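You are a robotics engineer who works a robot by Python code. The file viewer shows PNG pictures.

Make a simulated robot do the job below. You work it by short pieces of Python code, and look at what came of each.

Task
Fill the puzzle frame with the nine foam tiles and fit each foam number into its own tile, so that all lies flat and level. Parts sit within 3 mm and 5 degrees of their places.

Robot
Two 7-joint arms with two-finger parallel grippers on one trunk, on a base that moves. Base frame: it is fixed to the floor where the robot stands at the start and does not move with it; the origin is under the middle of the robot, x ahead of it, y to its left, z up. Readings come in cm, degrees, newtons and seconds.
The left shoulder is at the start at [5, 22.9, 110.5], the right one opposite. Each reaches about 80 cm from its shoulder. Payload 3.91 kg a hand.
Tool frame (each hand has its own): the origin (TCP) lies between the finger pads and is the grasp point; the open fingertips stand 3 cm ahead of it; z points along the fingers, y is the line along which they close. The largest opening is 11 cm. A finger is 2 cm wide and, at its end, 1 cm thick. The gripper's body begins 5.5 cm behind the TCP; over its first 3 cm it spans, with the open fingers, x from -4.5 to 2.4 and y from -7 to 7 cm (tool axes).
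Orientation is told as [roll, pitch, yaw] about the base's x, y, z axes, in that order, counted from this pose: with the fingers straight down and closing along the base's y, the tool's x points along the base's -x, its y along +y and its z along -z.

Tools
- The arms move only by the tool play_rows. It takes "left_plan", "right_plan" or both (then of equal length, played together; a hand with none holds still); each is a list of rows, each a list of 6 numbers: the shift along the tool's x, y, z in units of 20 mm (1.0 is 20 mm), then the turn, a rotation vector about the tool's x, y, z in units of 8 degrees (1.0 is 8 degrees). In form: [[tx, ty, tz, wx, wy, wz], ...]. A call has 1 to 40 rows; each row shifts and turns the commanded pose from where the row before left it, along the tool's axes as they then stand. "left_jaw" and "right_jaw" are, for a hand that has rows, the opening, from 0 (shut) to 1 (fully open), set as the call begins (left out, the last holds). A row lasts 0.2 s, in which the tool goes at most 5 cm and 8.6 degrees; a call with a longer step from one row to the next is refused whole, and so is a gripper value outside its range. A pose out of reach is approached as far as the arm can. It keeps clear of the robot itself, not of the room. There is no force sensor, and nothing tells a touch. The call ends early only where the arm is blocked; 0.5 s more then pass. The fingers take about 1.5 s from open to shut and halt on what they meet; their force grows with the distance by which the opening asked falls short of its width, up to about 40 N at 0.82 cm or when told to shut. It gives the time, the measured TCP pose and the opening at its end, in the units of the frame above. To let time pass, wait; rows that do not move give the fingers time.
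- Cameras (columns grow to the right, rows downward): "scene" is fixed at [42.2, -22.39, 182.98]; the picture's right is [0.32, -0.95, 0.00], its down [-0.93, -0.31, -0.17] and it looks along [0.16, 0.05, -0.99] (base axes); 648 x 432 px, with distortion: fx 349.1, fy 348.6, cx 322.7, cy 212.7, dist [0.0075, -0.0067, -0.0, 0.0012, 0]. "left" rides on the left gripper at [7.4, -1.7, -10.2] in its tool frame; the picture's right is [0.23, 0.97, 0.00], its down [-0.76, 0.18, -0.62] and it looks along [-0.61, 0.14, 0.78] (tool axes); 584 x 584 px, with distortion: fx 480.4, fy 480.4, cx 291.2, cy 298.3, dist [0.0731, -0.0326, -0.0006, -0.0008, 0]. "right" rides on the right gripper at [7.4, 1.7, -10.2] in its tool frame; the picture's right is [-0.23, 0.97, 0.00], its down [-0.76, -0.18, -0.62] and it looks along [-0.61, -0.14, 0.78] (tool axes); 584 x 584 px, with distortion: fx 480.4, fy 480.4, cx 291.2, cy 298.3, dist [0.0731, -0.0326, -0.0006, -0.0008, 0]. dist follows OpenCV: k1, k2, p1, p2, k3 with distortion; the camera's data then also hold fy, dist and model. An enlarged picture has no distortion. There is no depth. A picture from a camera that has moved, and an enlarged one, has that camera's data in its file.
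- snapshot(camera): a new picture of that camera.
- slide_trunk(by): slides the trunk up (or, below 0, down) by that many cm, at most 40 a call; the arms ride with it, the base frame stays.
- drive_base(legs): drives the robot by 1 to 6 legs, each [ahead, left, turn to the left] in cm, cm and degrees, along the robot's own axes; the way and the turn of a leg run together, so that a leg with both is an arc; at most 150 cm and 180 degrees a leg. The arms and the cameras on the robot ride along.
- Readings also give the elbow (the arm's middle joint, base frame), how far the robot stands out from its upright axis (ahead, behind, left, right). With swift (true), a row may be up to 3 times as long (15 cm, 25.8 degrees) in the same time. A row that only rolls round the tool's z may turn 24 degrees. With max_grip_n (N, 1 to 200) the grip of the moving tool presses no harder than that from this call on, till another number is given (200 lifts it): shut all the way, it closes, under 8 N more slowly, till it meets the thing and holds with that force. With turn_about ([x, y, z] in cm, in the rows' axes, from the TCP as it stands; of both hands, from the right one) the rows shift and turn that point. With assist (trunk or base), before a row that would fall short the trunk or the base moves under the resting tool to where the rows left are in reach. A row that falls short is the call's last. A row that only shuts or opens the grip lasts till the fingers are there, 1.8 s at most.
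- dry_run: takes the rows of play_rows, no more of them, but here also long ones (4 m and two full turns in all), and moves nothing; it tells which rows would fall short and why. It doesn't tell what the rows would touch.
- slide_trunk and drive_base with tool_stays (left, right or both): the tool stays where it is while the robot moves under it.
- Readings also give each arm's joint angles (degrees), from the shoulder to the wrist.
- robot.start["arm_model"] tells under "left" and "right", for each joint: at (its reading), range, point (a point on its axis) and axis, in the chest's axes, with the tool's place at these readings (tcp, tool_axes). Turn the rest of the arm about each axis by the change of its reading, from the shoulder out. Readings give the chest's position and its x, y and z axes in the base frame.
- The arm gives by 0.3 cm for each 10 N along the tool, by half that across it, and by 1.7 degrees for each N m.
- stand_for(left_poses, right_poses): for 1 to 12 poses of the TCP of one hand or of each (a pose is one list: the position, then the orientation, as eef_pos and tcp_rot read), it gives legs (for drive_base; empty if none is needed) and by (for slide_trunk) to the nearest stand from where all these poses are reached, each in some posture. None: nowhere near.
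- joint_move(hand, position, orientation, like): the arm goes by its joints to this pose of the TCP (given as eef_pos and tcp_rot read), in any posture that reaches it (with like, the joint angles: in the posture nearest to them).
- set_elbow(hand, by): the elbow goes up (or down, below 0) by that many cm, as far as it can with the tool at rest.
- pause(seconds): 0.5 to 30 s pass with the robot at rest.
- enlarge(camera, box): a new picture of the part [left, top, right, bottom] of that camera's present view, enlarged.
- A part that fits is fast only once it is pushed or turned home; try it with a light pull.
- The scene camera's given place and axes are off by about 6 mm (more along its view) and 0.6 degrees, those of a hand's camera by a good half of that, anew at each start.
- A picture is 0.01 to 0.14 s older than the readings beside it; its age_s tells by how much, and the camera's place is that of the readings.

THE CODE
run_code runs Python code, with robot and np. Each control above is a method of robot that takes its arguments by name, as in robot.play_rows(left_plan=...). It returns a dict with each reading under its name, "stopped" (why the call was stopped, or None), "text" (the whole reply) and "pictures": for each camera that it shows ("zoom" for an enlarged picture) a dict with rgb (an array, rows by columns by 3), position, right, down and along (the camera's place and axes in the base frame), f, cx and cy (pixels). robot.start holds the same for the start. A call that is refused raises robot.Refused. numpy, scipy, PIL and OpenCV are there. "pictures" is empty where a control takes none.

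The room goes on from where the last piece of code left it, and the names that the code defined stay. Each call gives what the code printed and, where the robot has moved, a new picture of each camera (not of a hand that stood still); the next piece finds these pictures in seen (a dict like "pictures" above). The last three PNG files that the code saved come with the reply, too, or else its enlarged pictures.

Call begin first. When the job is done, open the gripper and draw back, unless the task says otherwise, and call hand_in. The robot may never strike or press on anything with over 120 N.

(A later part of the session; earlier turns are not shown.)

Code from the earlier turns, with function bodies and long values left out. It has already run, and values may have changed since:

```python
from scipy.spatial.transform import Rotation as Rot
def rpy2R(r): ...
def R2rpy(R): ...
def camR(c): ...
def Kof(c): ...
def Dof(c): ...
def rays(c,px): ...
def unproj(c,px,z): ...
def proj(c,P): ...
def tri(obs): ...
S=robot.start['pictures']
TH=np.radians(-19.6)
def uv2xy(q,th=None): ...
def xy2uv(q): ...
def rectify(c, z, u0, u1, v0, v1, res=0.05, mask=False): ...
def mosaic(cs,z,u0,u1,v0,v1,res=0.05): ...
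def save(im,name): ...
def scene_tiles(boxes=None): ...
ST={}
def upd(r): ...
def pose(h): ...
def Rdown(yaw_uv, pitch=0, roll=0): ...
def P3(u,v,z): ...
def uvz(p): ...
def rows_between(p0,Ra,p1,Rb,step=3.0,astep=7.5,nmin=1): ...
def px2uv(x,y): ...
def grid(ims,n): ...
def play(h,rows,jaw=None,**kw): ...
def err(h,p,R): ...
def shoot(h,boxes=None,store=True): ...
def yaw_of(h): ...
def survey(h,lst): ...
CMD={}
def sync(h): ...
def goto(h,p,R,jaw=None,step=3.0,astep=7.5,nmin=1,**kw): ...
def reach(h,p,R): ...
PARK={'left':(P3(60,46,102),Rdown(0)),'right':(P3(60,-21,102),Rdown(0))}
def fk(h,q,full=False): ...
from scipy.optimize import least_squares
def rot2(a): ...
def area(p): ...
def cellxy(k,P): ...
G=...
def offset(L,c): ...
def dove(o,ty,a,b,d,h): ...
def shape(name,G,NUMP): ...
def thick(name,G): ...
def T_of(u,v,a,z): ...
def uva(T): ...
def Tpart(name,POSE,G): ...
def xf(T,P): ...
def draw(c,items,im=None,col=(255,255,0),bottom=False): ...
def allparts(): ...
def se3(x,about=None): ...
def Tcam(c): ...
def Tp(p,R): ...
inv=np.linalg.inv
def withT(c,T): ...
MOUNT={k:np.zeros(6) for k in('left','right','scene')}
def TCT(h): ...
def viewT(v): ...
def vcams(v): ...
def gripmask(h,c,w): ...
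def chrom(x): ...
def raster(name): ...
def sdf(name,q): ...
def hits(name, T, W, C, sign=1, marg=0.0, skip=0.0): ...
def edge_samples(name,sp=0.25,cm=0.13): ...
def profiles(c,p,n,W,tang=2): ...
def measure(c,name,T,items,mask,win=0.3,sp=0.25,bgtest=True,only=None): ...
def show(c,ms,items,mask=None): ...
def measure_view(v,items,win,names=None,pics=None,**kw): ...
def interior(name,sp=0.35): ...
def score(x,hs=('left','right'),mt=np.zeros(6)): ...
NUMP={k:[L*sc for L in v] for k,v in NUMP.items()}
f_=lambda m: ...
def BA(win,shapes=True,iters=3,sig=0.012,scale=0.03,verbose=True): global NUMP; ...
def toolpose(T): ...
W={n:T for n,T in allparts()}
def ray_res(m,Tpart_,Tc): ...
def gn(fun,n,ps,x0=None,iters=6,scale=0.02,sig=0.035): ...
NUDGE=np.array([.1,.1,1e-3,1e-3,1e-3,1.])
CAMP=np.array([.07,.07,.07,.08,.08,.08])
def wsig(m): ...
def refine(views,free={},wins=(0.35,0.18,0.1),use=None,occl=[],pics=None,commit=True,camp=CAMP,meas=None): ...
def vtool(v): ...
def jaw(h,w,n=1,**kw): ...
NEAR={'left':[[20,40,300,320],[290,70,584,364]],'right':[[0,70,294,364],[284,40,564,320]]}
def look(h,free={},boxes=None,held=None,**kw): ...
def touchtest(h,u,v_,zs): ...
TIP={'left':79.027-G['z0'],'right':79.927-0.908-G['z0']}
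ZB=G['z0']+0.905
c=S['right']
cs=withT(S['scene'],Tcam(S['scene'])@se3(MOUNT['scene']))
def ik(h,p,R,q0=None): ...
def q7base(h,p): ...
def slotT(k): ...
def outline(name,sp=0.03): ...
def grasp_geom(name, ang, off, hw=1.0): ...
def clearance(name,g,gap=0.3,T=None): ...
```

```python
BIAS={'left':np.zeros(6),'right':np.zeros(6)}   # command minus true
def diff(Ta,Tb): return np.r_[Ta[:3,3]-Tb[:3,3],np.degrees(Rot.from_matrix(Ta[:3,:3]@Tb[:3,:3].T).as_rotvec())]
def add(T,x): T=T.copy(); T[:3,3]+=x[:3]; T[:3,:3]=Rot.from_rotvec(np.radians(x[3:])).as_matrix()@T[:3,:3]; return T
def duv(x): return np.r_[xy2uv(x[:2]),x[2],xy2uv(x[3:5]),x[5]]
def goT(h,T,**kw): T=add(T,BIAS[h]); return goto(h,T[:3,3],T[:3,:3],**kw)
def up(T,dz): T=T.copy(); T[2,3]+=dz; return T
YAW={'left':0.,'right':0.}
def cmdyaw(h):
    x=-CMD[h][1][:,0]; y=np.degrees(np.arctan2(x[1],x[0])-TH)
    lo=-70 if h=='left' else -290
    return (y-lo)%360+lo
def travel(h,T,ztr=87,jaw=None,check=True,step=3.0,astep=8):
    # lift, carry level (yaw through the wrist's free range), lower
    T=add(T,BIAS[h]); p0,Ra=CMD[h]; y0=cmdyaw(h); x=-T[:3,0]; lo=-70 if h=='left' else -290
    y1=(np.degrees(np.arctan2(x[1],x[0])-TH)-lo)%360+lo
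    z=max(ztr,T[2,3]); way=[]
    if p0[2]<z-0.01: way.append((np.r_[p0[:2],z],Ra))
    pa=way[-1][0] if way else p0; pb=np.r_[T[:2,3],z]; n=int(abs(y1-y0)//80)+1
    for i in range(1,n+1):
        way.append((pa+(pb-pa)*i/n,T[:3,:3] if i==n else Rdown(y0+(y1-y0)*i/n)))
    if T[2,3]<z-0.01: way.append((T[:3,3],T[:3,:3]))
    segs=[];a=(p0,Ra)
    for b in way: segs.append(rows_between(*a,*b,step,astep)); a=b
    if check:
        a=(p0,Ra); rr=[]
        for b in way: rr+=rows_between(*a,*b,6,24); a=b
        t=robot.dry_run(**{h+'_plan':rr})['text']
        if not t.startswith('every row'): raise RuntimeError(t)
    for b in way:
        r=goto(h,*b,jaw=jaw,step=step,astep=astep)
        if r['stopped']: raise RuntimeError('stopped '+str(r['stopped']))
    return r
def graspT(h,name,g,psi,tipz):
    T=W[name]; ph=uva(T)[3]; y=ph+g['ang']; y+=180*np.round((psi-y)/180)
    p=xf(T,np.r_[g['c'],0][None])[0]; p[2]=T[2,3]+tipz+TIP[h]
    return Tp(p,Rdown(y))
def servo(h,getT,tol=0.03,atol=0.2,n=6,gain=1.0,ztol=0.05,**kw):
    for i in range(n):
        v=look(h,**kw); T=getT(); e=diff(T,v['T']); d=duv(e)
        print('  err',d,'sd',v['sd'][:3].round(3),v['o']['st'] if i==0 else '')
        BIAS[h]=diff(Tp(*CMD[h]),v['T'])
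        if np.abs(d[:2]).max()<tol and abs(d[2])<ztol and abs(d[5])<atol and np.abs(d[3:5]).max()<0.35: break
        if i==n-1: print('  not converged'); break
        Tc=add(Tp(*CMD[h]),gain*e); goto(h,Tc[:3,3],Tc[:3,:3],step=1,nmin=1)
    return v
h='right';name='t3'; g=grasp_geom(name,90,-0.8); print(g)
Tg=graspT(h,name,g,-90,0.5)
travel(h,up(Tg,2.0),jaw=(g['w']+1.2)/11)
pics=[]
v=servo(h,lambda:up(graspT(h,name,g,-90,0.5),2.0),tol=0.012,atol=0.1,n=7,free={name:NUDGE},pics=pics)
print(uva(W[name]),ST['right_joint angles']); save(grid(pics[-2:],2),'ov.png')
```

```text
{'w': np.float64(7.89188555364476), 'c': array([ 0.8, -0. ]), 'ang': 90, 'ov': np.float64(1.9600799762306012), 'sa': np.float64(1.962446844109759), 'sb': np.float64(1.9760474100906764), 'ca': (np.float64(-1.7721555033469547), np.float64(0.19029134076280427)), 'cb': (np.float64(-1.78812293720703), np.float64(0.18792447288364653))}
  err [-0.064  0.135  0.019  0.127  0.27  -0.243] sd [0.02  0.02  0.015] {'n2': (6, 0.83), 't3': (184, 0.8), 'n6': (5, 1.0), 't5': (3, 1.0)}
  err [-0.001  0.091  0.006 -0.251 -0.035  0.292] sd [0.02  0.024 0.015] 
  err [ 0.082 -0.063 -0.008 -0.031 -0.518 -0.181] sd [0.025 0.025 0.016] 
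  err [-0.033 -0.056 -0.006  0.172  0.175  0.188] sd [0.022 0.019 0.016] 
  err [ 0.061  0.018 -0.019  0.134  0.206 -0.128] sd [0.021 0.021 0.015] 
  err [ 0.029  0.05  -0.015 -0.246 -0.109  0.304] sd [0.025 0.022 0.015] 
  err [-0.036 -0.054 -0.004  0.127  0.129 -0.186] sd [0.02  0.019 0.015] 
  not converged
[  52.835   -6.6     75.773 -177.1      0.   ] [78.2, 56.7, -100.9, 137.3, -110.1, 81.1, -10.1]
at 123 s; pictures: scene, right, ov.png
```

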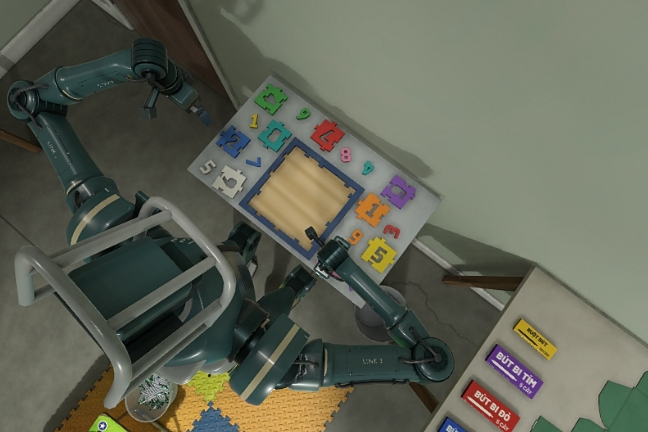

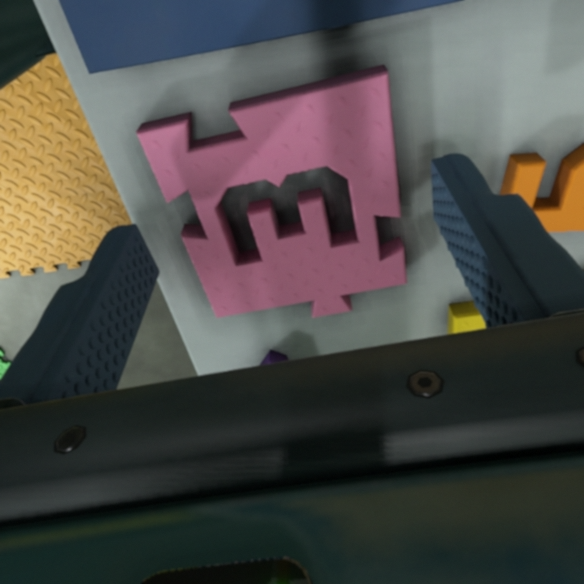

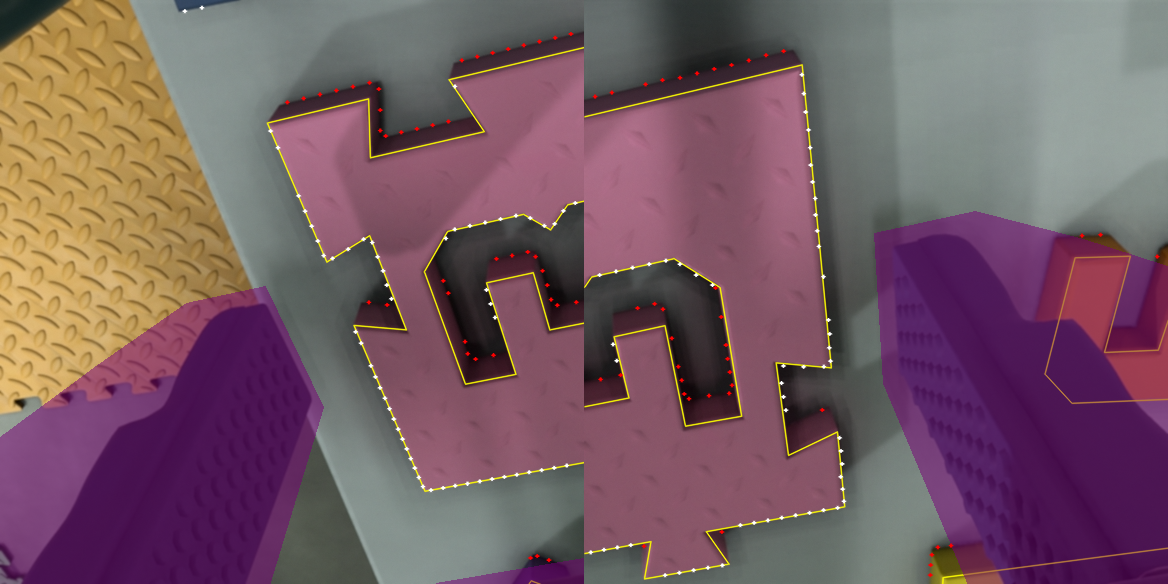

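```python
def nudge(h,d,n=1,pad=0,**kw):
    d=np.array(d,float); d=np.r_[d,np.zeros(6-len(d))]
    x=np.r_[uv2xy(d[:2]),d[2],uv2xy(d[3:5]),d[5]]; Tc=add(Tp(*CMD[h]),x)
    rows=rows_between(*CMD[h],Tc[:3,3],Tc[:3,:3],3,7.5,n)+[[0.]*6]*pad
    r=play(h,rows,**kw); CMD[h]=(Tc[:3,3],Tc[:3,:3])
    if r['stopped']: sync(h)
    return r
T0=v['T']; C0=Tp(*CMD[h])
def rep(tag):
    v=look(h,wins=(0.2,0.1)); print(tag,'cmd',duv(diff(Tp(*CMD[h]),C0)),'true',duv(diff(v['T'],T0)),ST['time_s'],ST['chest position'][2]); return v
rep('again')
upd(robot.pause(seconds=1)); rep('pause')
upd(robot.pause(seconds=2)); rep('pause')
nudge(h,[0,0,0]); rep('zero')
for i in range(4): nudge(h,[0.025,0,0]); rep('u+')
for i in range(4): nudge(h,[0,0.025,0]); rep('v+')
for i in range(3): nudge(h,[0,0,-0.1]); rep('z-')
upd(robot.pause(seconds=2)); rep('pause')
```

```text
again cmd [0. 0. 0. 0. 0. 0.] true [-0.004 -0.001 -0.004 -0.003  0.001  0.002] 123.3 110.19
pause cmd [0. 0. 0. 0. 0. 0.] true [ 0.001 -0.01   0.009  0.003 -0.026 -0.015] 124.3 110.19
pause cmd [0. 0. 0. 0. 0. 0.] true [-0.002 -0.009  0.007 -0.005 -0.029 -0.016] 126.3 110.19
zero cmd [0. 0. 0. 0. 0. 0.] true [-0.002 -0.01   0.006  0.    -0.031 -0.016] 126.6 110.19
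u+ cmd [0.025 0.    0.    0.    0.    0.   ] true [-0.001 -0.011  0.007  0.001 -0.03  -0.018] 126.9 110.19
u+ cmd [0.05 0.   0.   0.   0.   0.  ] true [-0.002 -0.009  0.006 -0.003 -0.027 -0.015] 127.2 110.19
u+ cmd [0.075 0.    0.    0.    0.    0.   ] true [-0.002 -0.011  0.008 -0.001 -0.031 -0.019] 127.5 110.19
u+ cmd [0.1 0.  0.  0.  0.  0. ] true [ 0.    -0.01   0.009 -0.    -0.023 -0.017] 127.8 110.19
v+ cmd [0.1   0.025 0.    0.    0.    0.   ] true [-0.    -0.009  0.008 -0.002 -0.027 -0.019] 128.1 110.19
v+ cmd [0.1  0.05 0.   0.   0.   0.  ] true [ 0.055  0.046 -0.005 -0.015 -0.128  0.014] 128.6 110.19
v+ cmd [0.1   0.075 0.    0.    0.    0.   ] true [ 0.067  0.048  0.004 -0.011 -0.142  0.013] 128.9 110.19
v+ cmd [0.1 0.1 0.  0.  0.  0. ] true [ 0.064  0.052  0.003 -0.014 -0.149  0.022] 129.2 110.19
z- cmd [ 0.1  0.1 -0.1  0.   0.   0. ] true [ 0.08   0.055 -0.078 -0.026 -0.039 -0.029] 129.6 110.19
z- cmd [ 0.1  0.1 -0.2  0.   0.   0. ] true [ 0.077  0.058 -0.192 -0.056 -0.043  0.015] 130.0 110.19
z- cmd [ 0.1  0.1 -0.3  0.   0.   0. ] true [ 0.077  0.064 -0.292 -0.052 -0.095  0.032] 130.4 110.19
pause cmd [ 0.1  0.1 -0.3  0.   0.   0. ] true [ 0.08   0.063 -0.289 -0.052 -0.105  0.021] 132.4 110.19
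at 132 s; pictures: scene, 372_zoom.png, 374_zoom.png, 375_zoom.png
```

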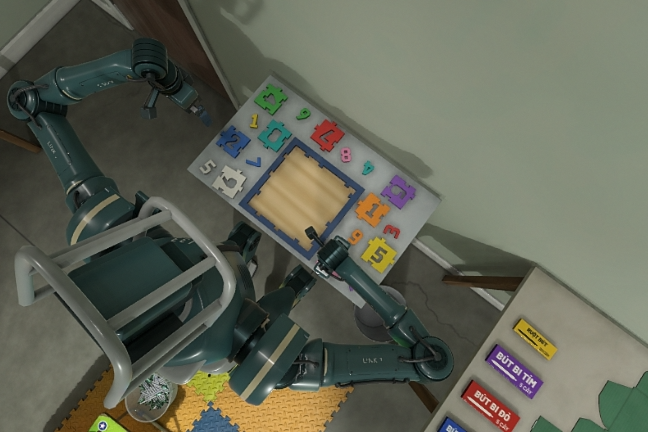

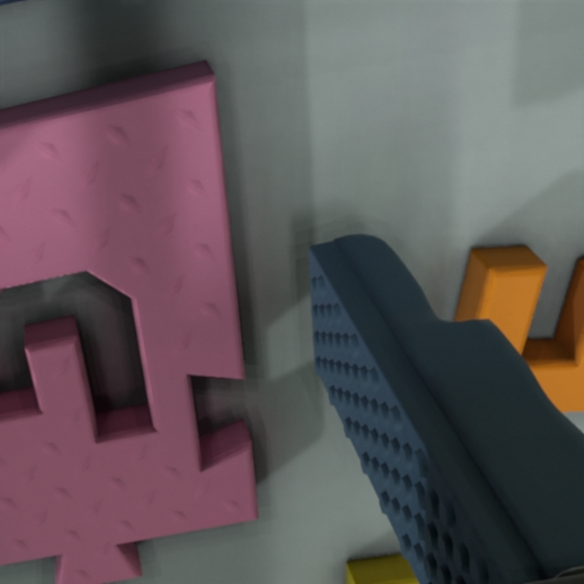

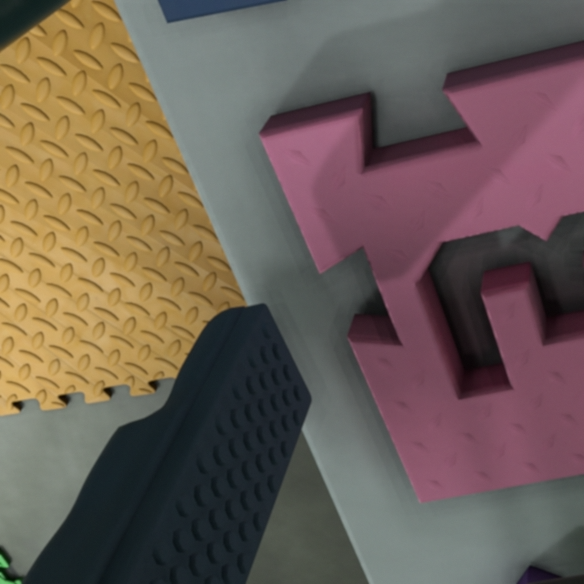

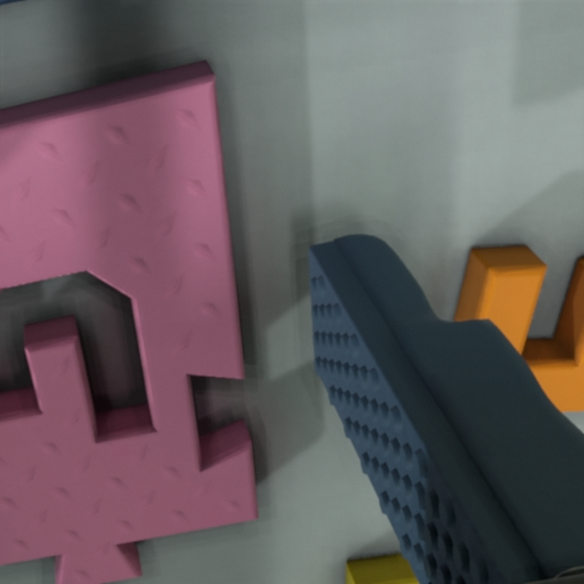

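```python
rng=np.random.default_rng(0)
def absn(d,**kw):
    d=np.array(d,float); cur=duv(diff(Tp(*CMD[h]),C0)); nudge(h,d-cur,**kw)
    v=look(h,wins=(0.2,0.1)); t=duv(diff(v['T'],T0)); print(d,'true-cmd',t-d,ST['time_s'],ST['chest position'][2],ST['right_joint angles'][:3])
absn([0.1,0.1,1.5,0,0,0])
for z in(1.3,1.1,0.9,0.7,0.5): absn([*rng.uniform(0.0,0.15,2),z,0,0,0])
print('rot')
for z in(0.3,0.1,-0.1,-0.3): absn([0.1,0.1,z,*rng.uniform(-.25,.25,3)])
print('updown')
for i in range(4):
    nudge(h,[0,0,0.5]); absn([*rng.uniform(0.0,0.15,2),-0.3,0,0,0],n=2)
```

```text
[0.1 0.1 1.5 0.  0.  0. ] true-cmd [-0.039 -0.059 -0.029 -0.01  -0.086 -0.019] 133.2 110.43 [80.6, 56.8, -100.6]
[0.096 0.04  1.3   0.    0.    0.   ] true-cmd [-0.023 -0.     0.052 -0.007 -0.118 -0.021] 133.7 110.44 [80.4, 56.8, -100.7]
[0.006 0.002 1.1   0.    0.    0.   ] true-cmd [-0.007 -0.023  0.024 -0.003 -0.08  -0.009] 134.1 110.44 [80.1, 56.9, -100.9]
[0.122 0.137 0.9   0.    0.    0.   ] true-cmd [ 0.001 -0.074 -0.008  0.031 -0.089 -0.038] 134.7 110.44 [79.8, 56.6, -101.1]
[0.091 0.109 0.7   0.    0.    0.   ] true-cmd [-0.019 -0.086  0.031 -0.008 -0.022  0.024] 135.2 110.44 [79.6, 56.7, -101.2]
[0.082 0.14  0.5   0.    0.    0.   ] true-cmd [-0.082 -0.041  0.013 -0.02  -0.098  0.019] 135.7 110.43 [79.2, 56.5, -101.4]
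rot
[ 0.1    0.1    0.3    0.158 -0.249  0.179] true-cmd [-0.107 -0.007 -0.003 -0.143  0.203 -0.212] 136.2 110.43 [78.9, 56.4, -101.6]
[ 0.1    0.1    0.1   -0.233  0.115 -0.162] true-cmd [-0.056 -0.017 -0.06  -0.024  0.232  0.161] 136.8 110.44 [78.7, 56.0, -101.8]
[ 0.1    0.1   -0.1    0.182  0.021 -0.1  ] true-cmd [-0.069 -0.054  0.009  0.215  0.17   0.096] 137.5 110.44 [78.4, 56.6, -101.8]
[ 0.1    0.1   -0.3   -0.039 -0.236 -0.188] true-cmd [-0.069 -0.019 -0.018  0.025  0.261  0.237] 137.9 110.43 [78.1, 56.2, -102.1]
updown
[ 0.101  0.097 -0.3    0.     0.     0.   ] true-cmd [-0.065 -0.023  0.03  -0.022  0.031  0.042] 139.1 110.44 [78.0, 56.2, -101.9]
[ 0.092  0.058 -0.3    0.     0.     0.   ] true-cmd [-0.064  0.009  0.009 -0.026  0.01   0.04 ] 140.5 110.44 [77.9, 56.3, -101.8]
[ 0.15   0.147 -0.3    0.     0.     0.   ] true-cmd [-0.062 -0.032 -0.023 -0.051 -0.027  0.037] 141.9 110.44 [77.8, 56.1, -101.7]
[ 0.103  0.098 -0.3    0.     0.     0.   ] true-cmd [-0.014  0.029 -0.    -0.051 -0.023  0.036] 143.1 110.44 [77.7, 56.1, -101.5]
at 143 s; pictures: scene, 418_zoom.png, 421_zoom.png, 422_zoom.png
```

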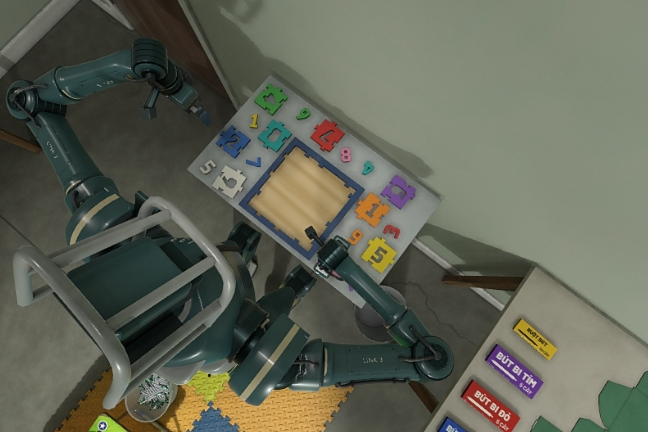

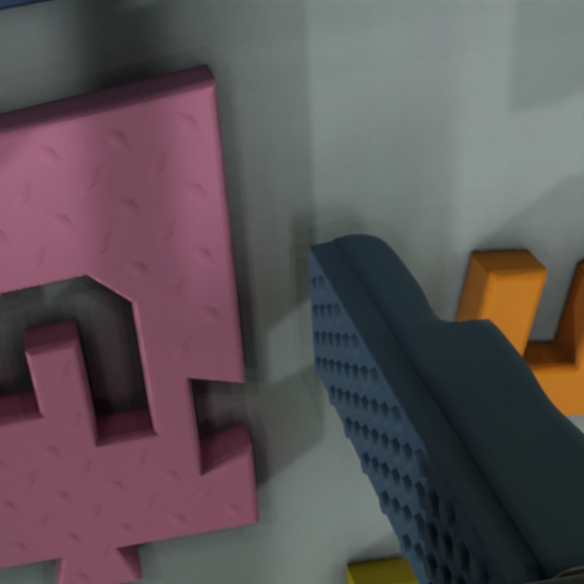

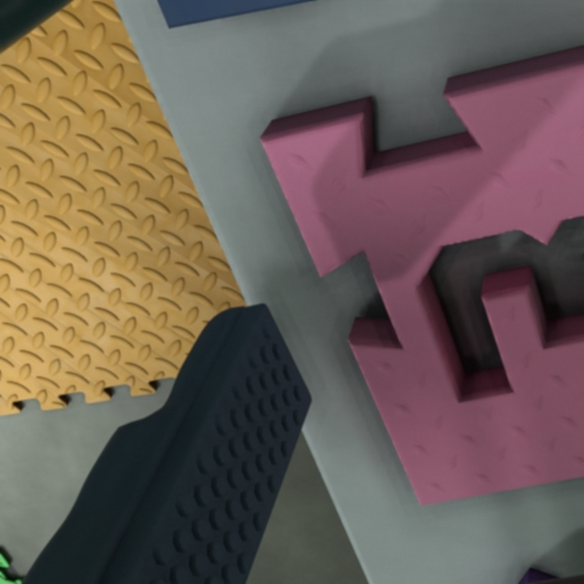

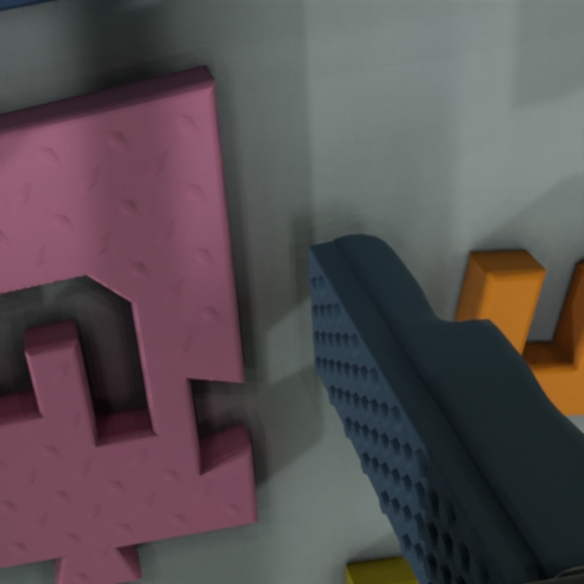

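```python
def cmdmove(h,x,n=1,**kw):
    Tc=add(Tp(*CMD[h]),x); return goto(h,Tc[:3,3],Tc[:3,:3],nmin=n,step=kw.pop('step',1.0),**kw)
def servo(h,getE,tol=0.035,atol=0.35,n=8,ztol=0.05,hop=0.25,quiet=False,**kw):
    # getE(view) -> wanted change of the tool pose (6)
    for i in range(n):
        v=look(h,**kw); e=getE(v); d=duv(e)
        if not quiet: print('  err',d,'sd',v['sd'][:3].round(3),v['o']['st'] if i==0 else '')
        BIAS[h]=diff(Tp(*CMD[h]),v['T']); BIAS[h][3:]*=0.5
        bad=np.abs(d[3:])>atol
        if np.abs(d[:2]).max()<tol and abs(d[2])<ztol and not bad.any(): v['ok']=True; return v
        if i==n-1: break
        d[3:]=np.where(bad,d[3:]-0.12*np.sign(d[3:]),0)
        if i>0 and np.abs(d[:3]).max()<0.12: d[:3]*=0.6
        x=np.r_[uv2xy(d[:2]),d[2],uv2xy(d[3:5]),d[5]]
        if np.linalg.norm(x[:3])<0.2 and hop:
            cmdmove(h,x+[0,0,hop,0,0,0]); cmdmove(h,np.array([0,0,-hop,0,0,0]))
        else: cmdmove(h,x)
    print('  not converged'); v['ok']=False; return v
HELD={}
def fit_held(h,name,prior=np.array([.3,.3,.1,2,2,3.]),pics=None,wins=(0.3,0.15,0.08),boxes=None):
    v=shoot(h,boxes or NEAR[h],False); v['dx']=np.zeros(6)
    W[name]=vtool(v)@HELD[h][1]; v['held']=HELD[h]; v['o']=refine([v],{}) or {'st':{}}; v['held']=None
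    v.setdefault('sd',CAMP); Tt=vtool(v); T0=Tt@HELD[h][1]; x=np.zeros(6); Tc=viewT(v)
    for win in wins:
        W[name]=T0@se3(x); pc=[]; MS=measure_view(v,list(W.items()),win,[name],pc)
        for m in MS: m['V']=np.vstack(shape(name,G,NUMP)); m['t']=thick(name,G)
        wt=np.concatenate([wsig(m) for m in MS])
        x,r,Cv=gn(lambda x:(np.concatenate([ray_res(m,T0@se3(x),Tc) for m in MS]),wt),6,prior,x,scale=max(.02,win/5))
    W[name]=T0@se3(x); HELD[h]=(name,inv(Tt)@W[name]); v['T']=Tt
    if pics is not None: pics+=pc
    print('  held shift',x,'sd',np.sqrt(np.diag(Cv)),'n',len(r),'inl',np.mean(np.abs(r)<.03).round(2),'pose',uva(W[name]),'w',ST[h+'_width'])
    return v
def grip(h,name,g,psi,tipz=0.5,force=10,pics=None,tol=0.06):
    gt=lambda:graspT(h,name,g,psi,tipz)
    v=servo(h,lambda v:diff(up(gt(),0.8),v['T']),tol=0.08,ztol=0.1,free={name:NUDGE})
    cmdmove(h,np.r_[diff(gt(),v['T'])[:3],0,0,0],n=2)
    v=servo(h,lambda v:diff(gt(),v['T']),tol=tol,ztol=0.035,free={name:NUDGE})
    HELD[h]=(name,inv(v['T'])@W[name]); print('  tips above bottom',v['T'][2,3]-TIP[h]-W[name][2,3])
    jaw(h,0,1,max_grip_n=force); upd(robot.pause(seconds=0.5)); print('  width',ST[h+'_width'],'want',round(g['w'],2))
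    cmdmove(h,np.array([0,0,2.5,0,0,0]),step=0.6)
    return fit_held(h,name,pics=pics)
pics=[]; v=grip(h,name,g,-90,pics=pics); save(grid(pics,2),'ov.png')
```

```text
err [-0.134 -0.184 -0.912  0.166  0.144 -0.172] sd [0.026 0.016 0.016] {'t3': (172, 0.78), 'f': (8, 1.0), 't5': (3, 0.33)}
  err [ 0.067 -0.037  0.07   0.211  0.118 -0.243] sd [0.032 0.016 0.015] 
  err [-0.063  0.069 -0.045  0.128  0.1   -0.157] sd [0.026 0.013 0.015] {'t3': (171, 0.8), 'f': (14, 1.0)}
  err [ 0.106  0.039 -0.069  0.123  0.169 -0.235] sd [0.026 0.013 0.015] 
  err [ 0.026 -0.014  0.056  0.181  0.206 -0.207] sd [0.027 0.012 0.015] 
  err [ 0.001 -0.008 -0.012  0.035  0.185 -0.206] sd [0.026 0.012 0.015] 
  tips above bottom 0.5119595847301497
  width 7.92 want 7.89
  held shift [ 0.015 -0.067 -0.018 -0.168  0.077  0.297] sd [0.011 0.005 0.019 0.266 0.224 0.11 ] n 148 inl 0.99 pose [  52.912   -6.535   78.25  -176.831    0.269] w 7.92
at 151 s; pictures: scene, right, ov.png
```

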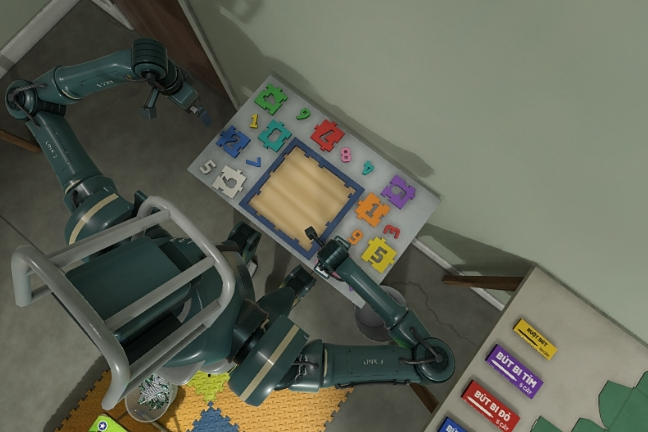

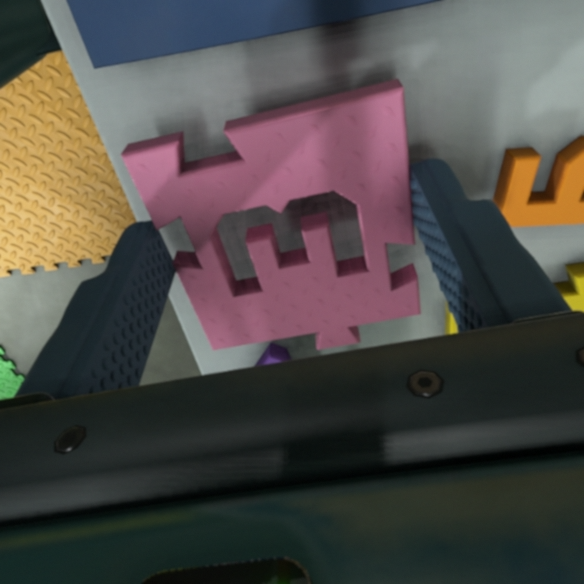

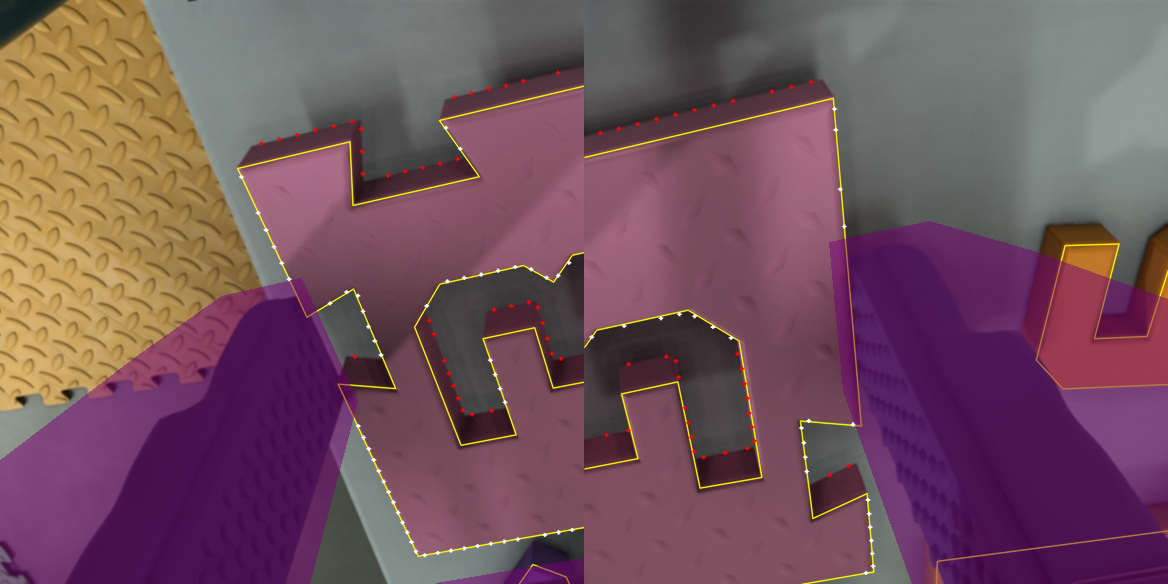

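```python
FULL={'left':[[0,0,292,292],[292,0,584,292],[130,170,430,470]],'right':[[0,0,292,292],[292,0,584,292],[154,170,454,470]]}
def placeT(h,Tslot,dz): return up(Tslot,dz)@inv(HELD[h][1])
def level(T):
    x=-T[:3,0]; T=T.copy(); T[:3,:3]=Rdown(np.degrees(np.arctan2(x[1],x[0])-TH)); return T
def placeE(h,Tslot,dz):
    def f(v):
        Tn=v['T']@HELD[h][1]; Tw=up(Tslot,dz); e=diff(Tw,Tn)
        return e
    return f
Ts=slotT(3)
travel(h,level(placeT(h,Ts,3.0)),ztr=86,step=2.5,astep=7); print(ST['right_joint angles'])
pics=[]; v=fit_held(h,name,boxes=FULL[h])
v=look(h,held=HELD[h],boxes=FULL[h],pics=pics); print(duv(placeE(h,Ts,3.0)(v)),v['sd'],v['o']['st']); save(grid(pics,3),'ov.png')
```

```text
[76.7, 27.7, -87.0, 94.2, -101.7, 87.6, 156.7]
  held shift [-0.004 -0.003 -0.025  0.361  0.376 -0.216] sd [0.014 0.004 0.023 0.24  0.236 0.131] n 180 inl 0.89 pose [70.291  4.812 79.691 -0.335  0.517] w 7.92
[ 0.005  0.229 -0.011 -0.516  0.036  0.257] [0.018 0.01  0.028 0.076 0.073 0.043] {'n4': (9, 1.0), 't1': (6, 1.0), 'f': (78, 1.0)}
at 159 s; pictures: scene, right, ov.png
```

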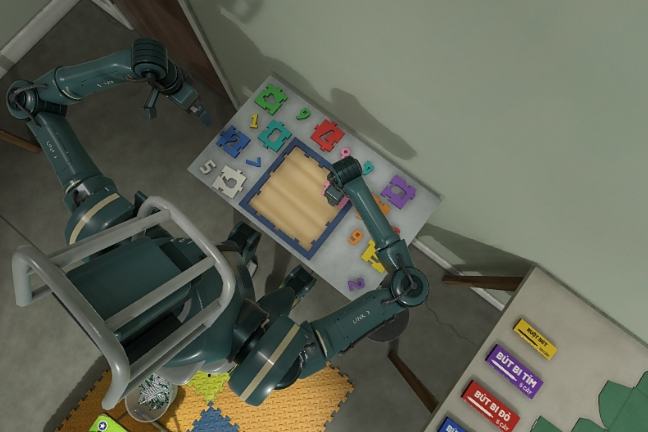

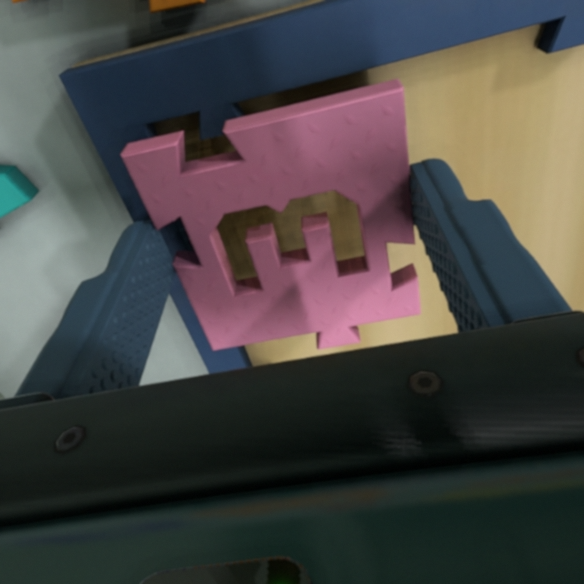

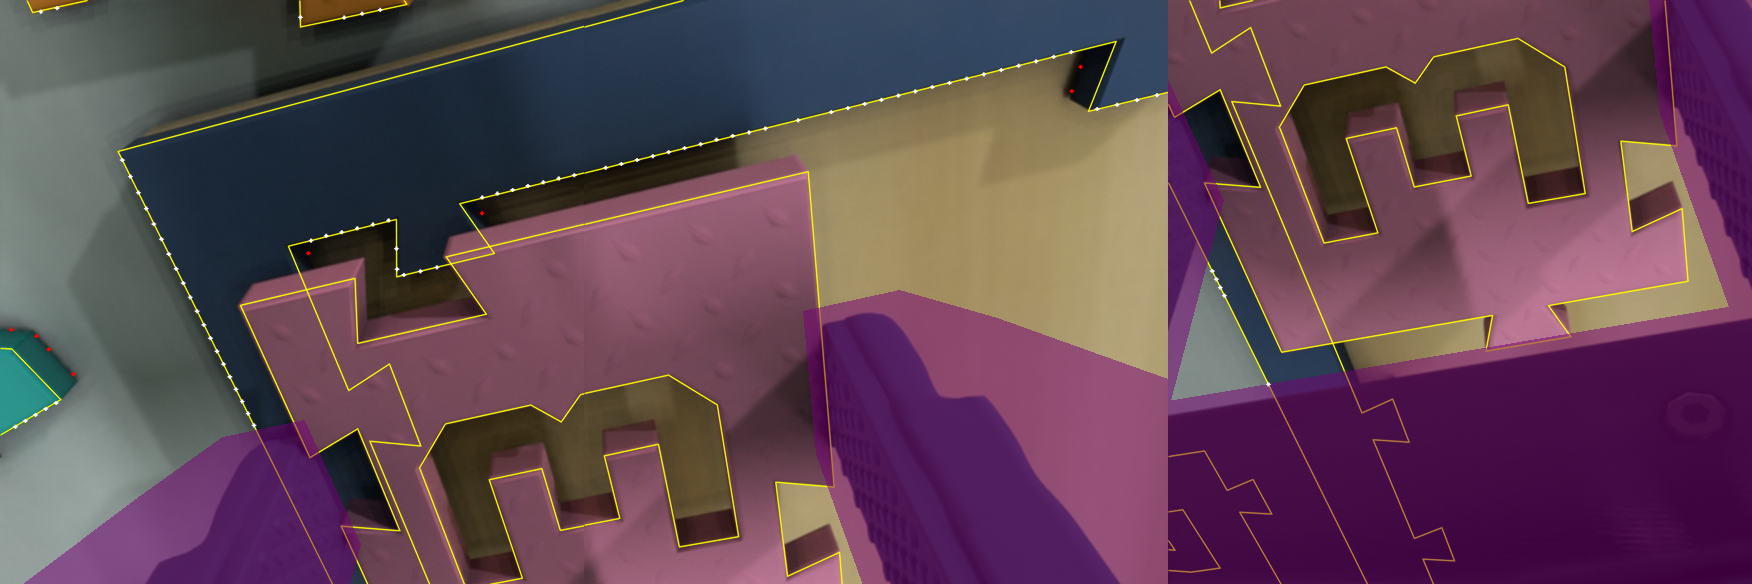

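```python
def untilt(h):
    n,T=HELD[h]; T=T.copy(); x=T[:3,0].copy(); x[2]=0; x/=np.linalg.norm(x); z=np.array([0,0,-1.]); T[:3,:3]=np.c_[x,np.cross(z,x),z]; HELD[h]=(n,T)
TIGHT=np.array([.3,.3,.05,.15,.15,3.])
untilt(h); v=fit_held(h,name,TIGHT,boxes=FULL[h])
v=servo(h,placeE(h,Ts,1.6),tol=0.06,ztol=0.1,held=HELD[h],boxes=FULL[h])
v=servo(h,placeE(h,Ts,1.1),tol=0.025,ztol=0.06,held=HELD[h],boxes=FULL[h])
def tips(h): return -HELD[h][1][2,3]*-1-TIP[h]
print('tips above tile bottom',tips(h))
if v['ok']:
    for dz in(0.8,0.5):
        e=placeE(h,Ts,dz)(v); cmdmove(h,np.r_[e[:2]*0.5,e[2],0,0,0],n=2)
        pics=[]; v=look(h,held=HELD[h],boxes=FULL[h],pics=pics); print(dz,duv(placeE(h,Ts,dz)(v)))
    save(grid(pics,3),'ov.png')
```

```text
held shift [ 0.009 -0.002  0.017  0.076  0.079  0.155] sd [0.012 0.005 0.019 0.129 0.126 0.119] n 165 inl 0.88 pose [70.293  4.805 79.698 -0.18   0.322] w 7.92
  err [ 0.004  0.237 -1.419 -0.189 -0.262  0.102] sd [0.019 0.01  0.031] {'n4': (9, 1.0), 't1': (8, 1.0), 'f': (69, 1.0)}
  err [-0.121 -0.052  0.118 -0.187 -0.193  0.062] sd [0.024 0.01  0.042] 
  err [ 0.065 -0.023 -0.133 -0.172 -0.196  0.081] sd [0.02  0.009 0.034] 
  err [ 0.013  0.062 -0.035 -0.192 -0.195  0.098] sd [0.018 0.009 0.027] 
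  err [-0.053 -0.053  0.008 -0.135 -0.14   0.09 ] sd [0.017 0.009 0.027] 
  err [-0.057 -0.055 -0.485 -0.135 -0.14   0.093] sd [0.021 0.009 0.035] {'n4': (5, 1.0), 't1': (3, 1.0), 'f': (71, 1.0)}
  err [ 0.024  0.036  0.075 -0.143 -0.244  0.123] sd [0.024 0.01  0.039] 
  err [-0.001  0.024 -0.035 -0.153 -0.212  0.076] sd [0.02  0.01  0.031] 
tips above tile bottom 0.5392313970815792
0.8 [-0.006  0.052  0.036 -0.118 -0.231  0.109]
0.5 [-0.05  -0.018 -0.007 -0.078 -0.239  0.129]
at 166 s; pictures: scene, right, ov.png
```

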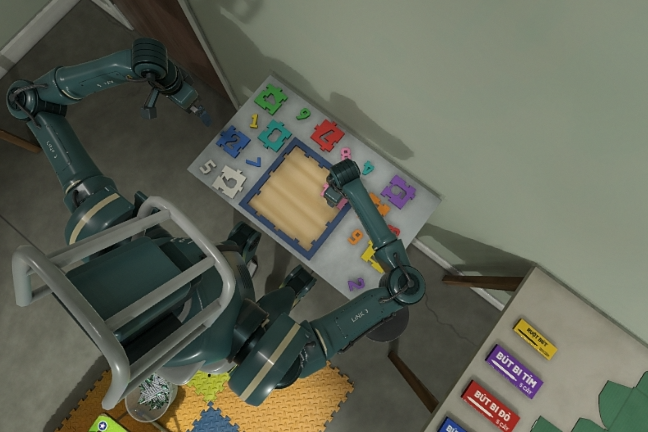

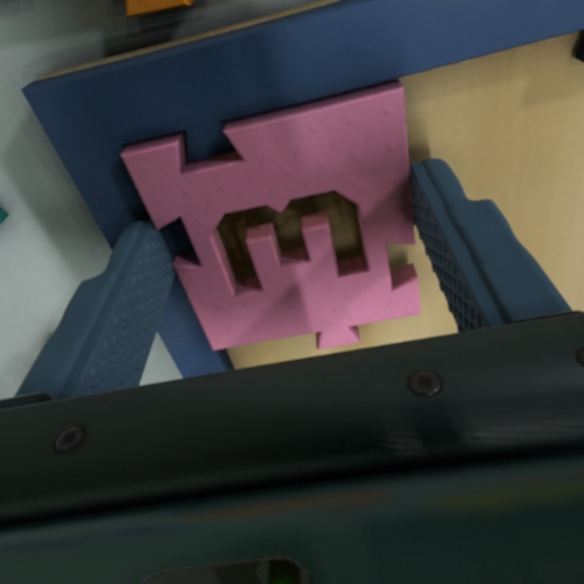

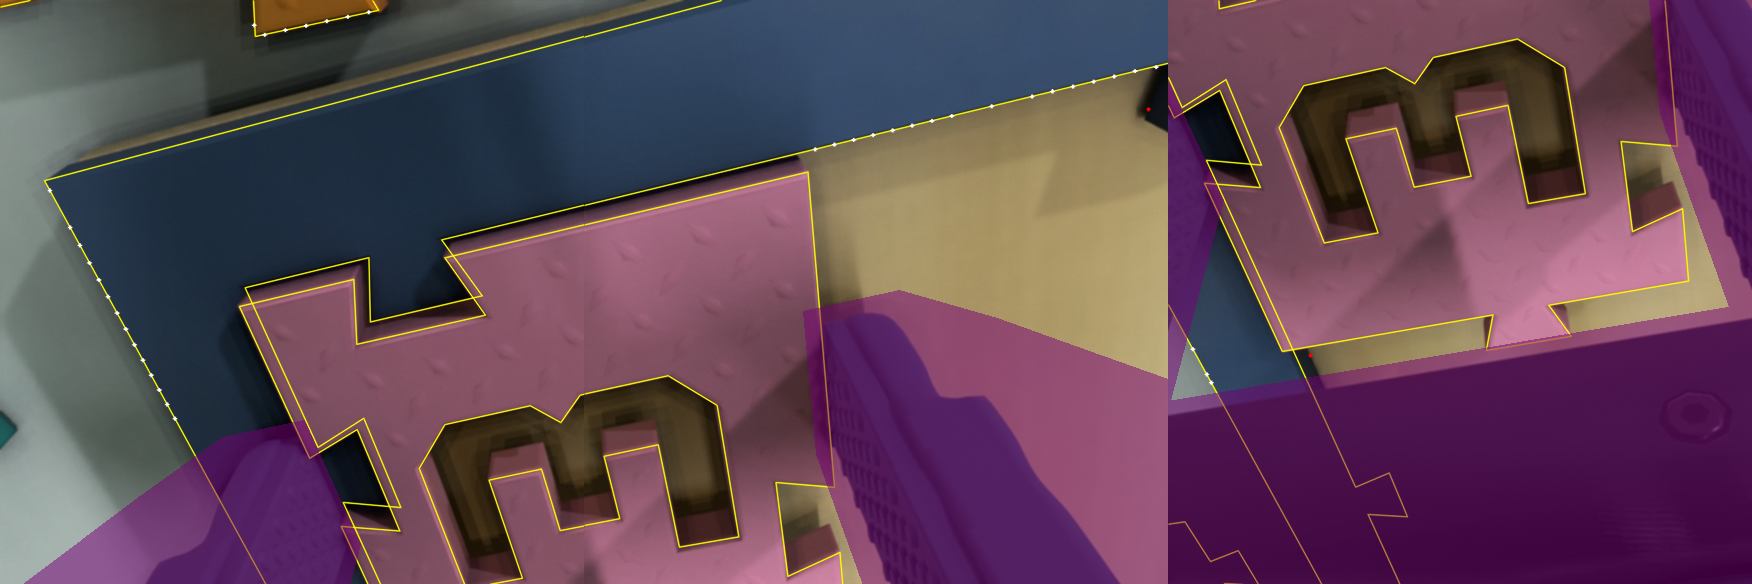

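```python
def release(h,name,Tslot,opening=0.9,pics=None,lift=3.0):
    jaw(h,ST[h+'_width']+opening,1); upd(robot.pause(seconds=0.5)); HELD[h]=None
    cmdmove(h,np.array([0,0,lift,0,0,0.]),step=1.0); W[name]=Tslot.copy()
    v=look(h,{name:np.array([.15,.15,.3,2,2,2.])},boxes=FULL[h],pics=pics)
    print('  lies',duv(diff(W[name],Tslot)),'sd',v['o']['sd'][name],v['o']['st']); return v
pics=[]; v=release(h,name,Ts,pics=pics); save(grid(pics,3),'ov.png')
```

```text
lies [ 0.018 -0.01   0.089 -0.794 -0.062 -0.078] sd [0.027 0.014 0.054 0.287 0.352 0.145] {'n4': (10, 1.0), 't3': (162, 0.79), 'f': (76, 0.97)}
at 169 s; pictures: scene, right, ov.png
```

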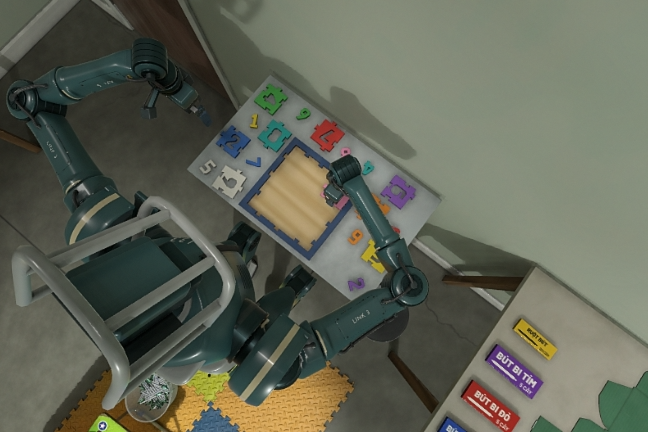

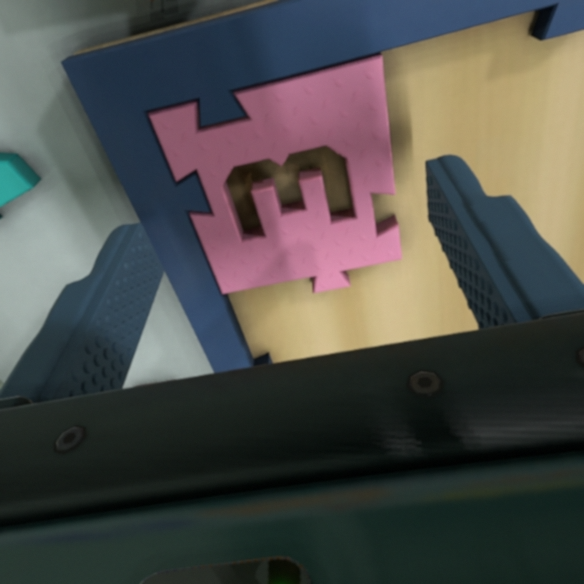

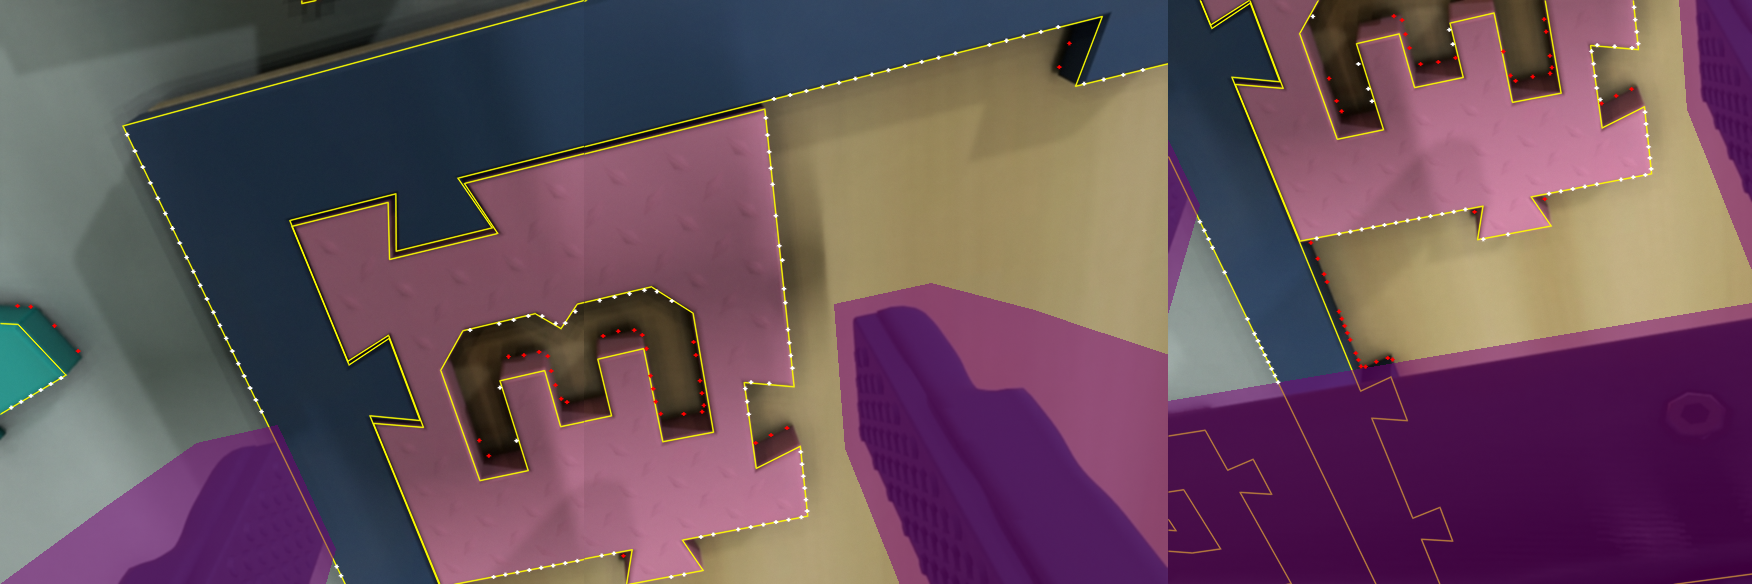

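```python
def probe(h,p,yaw,ztop,over=0.3,first=0.7):
    T=Tp(np.r_[p[:2],ztop+TIP[h]],Rdown(yaw))
    goT(h,up(T,1.5)); goT(h,up(T,0.1),step=0.7); goT(h,up(T,-over),step=0.25)
    v=look(h,boxes=FULL[h],wins=(0.3,0.15,0.1)); z=v['T'][2,3]-TIP[h]; goT(h,up(T,1.5),step=1.0); return z,v
W['t3'][2,3]=ZB; W['t3']=T_of(*uva(W['t3'])[[0,1,3]],ZB)
jaw(h,0,1,max_grip_n=20)
for q in[(-2.7,2.0),(2.7,-1.8),(5.2,-1)]:
    z,v=probe(h,xf(Ts,np.array([[*q,0]]))[0],-270,ZB+0.9); print(q,z-ZB,v['sd'][:3],v['o']['st'])
```

```text
(-2.7, 2.0) 1.0129246549377626 [0.007 0.009 0.012] {'n8': (15, 0.8), 't3': (99, 0.81), 'f': (34, 1.0)}
(2.7, -1.8) 0.9797820999091016 [0.012 0.009 0.018] {'t1': (29, 0.9), 'f': (46, 0.98), 't3': (6, 0.5)}
(5.2, -1) 1.0026662922171141 [0.015 0.01  0.021] {'t1': (76, 0.78), 'f': (31, 1.0)}
at 181 s; pictures: scene, right, 534_zoom.png, 535_zoom.png, 536_zoom.png
```

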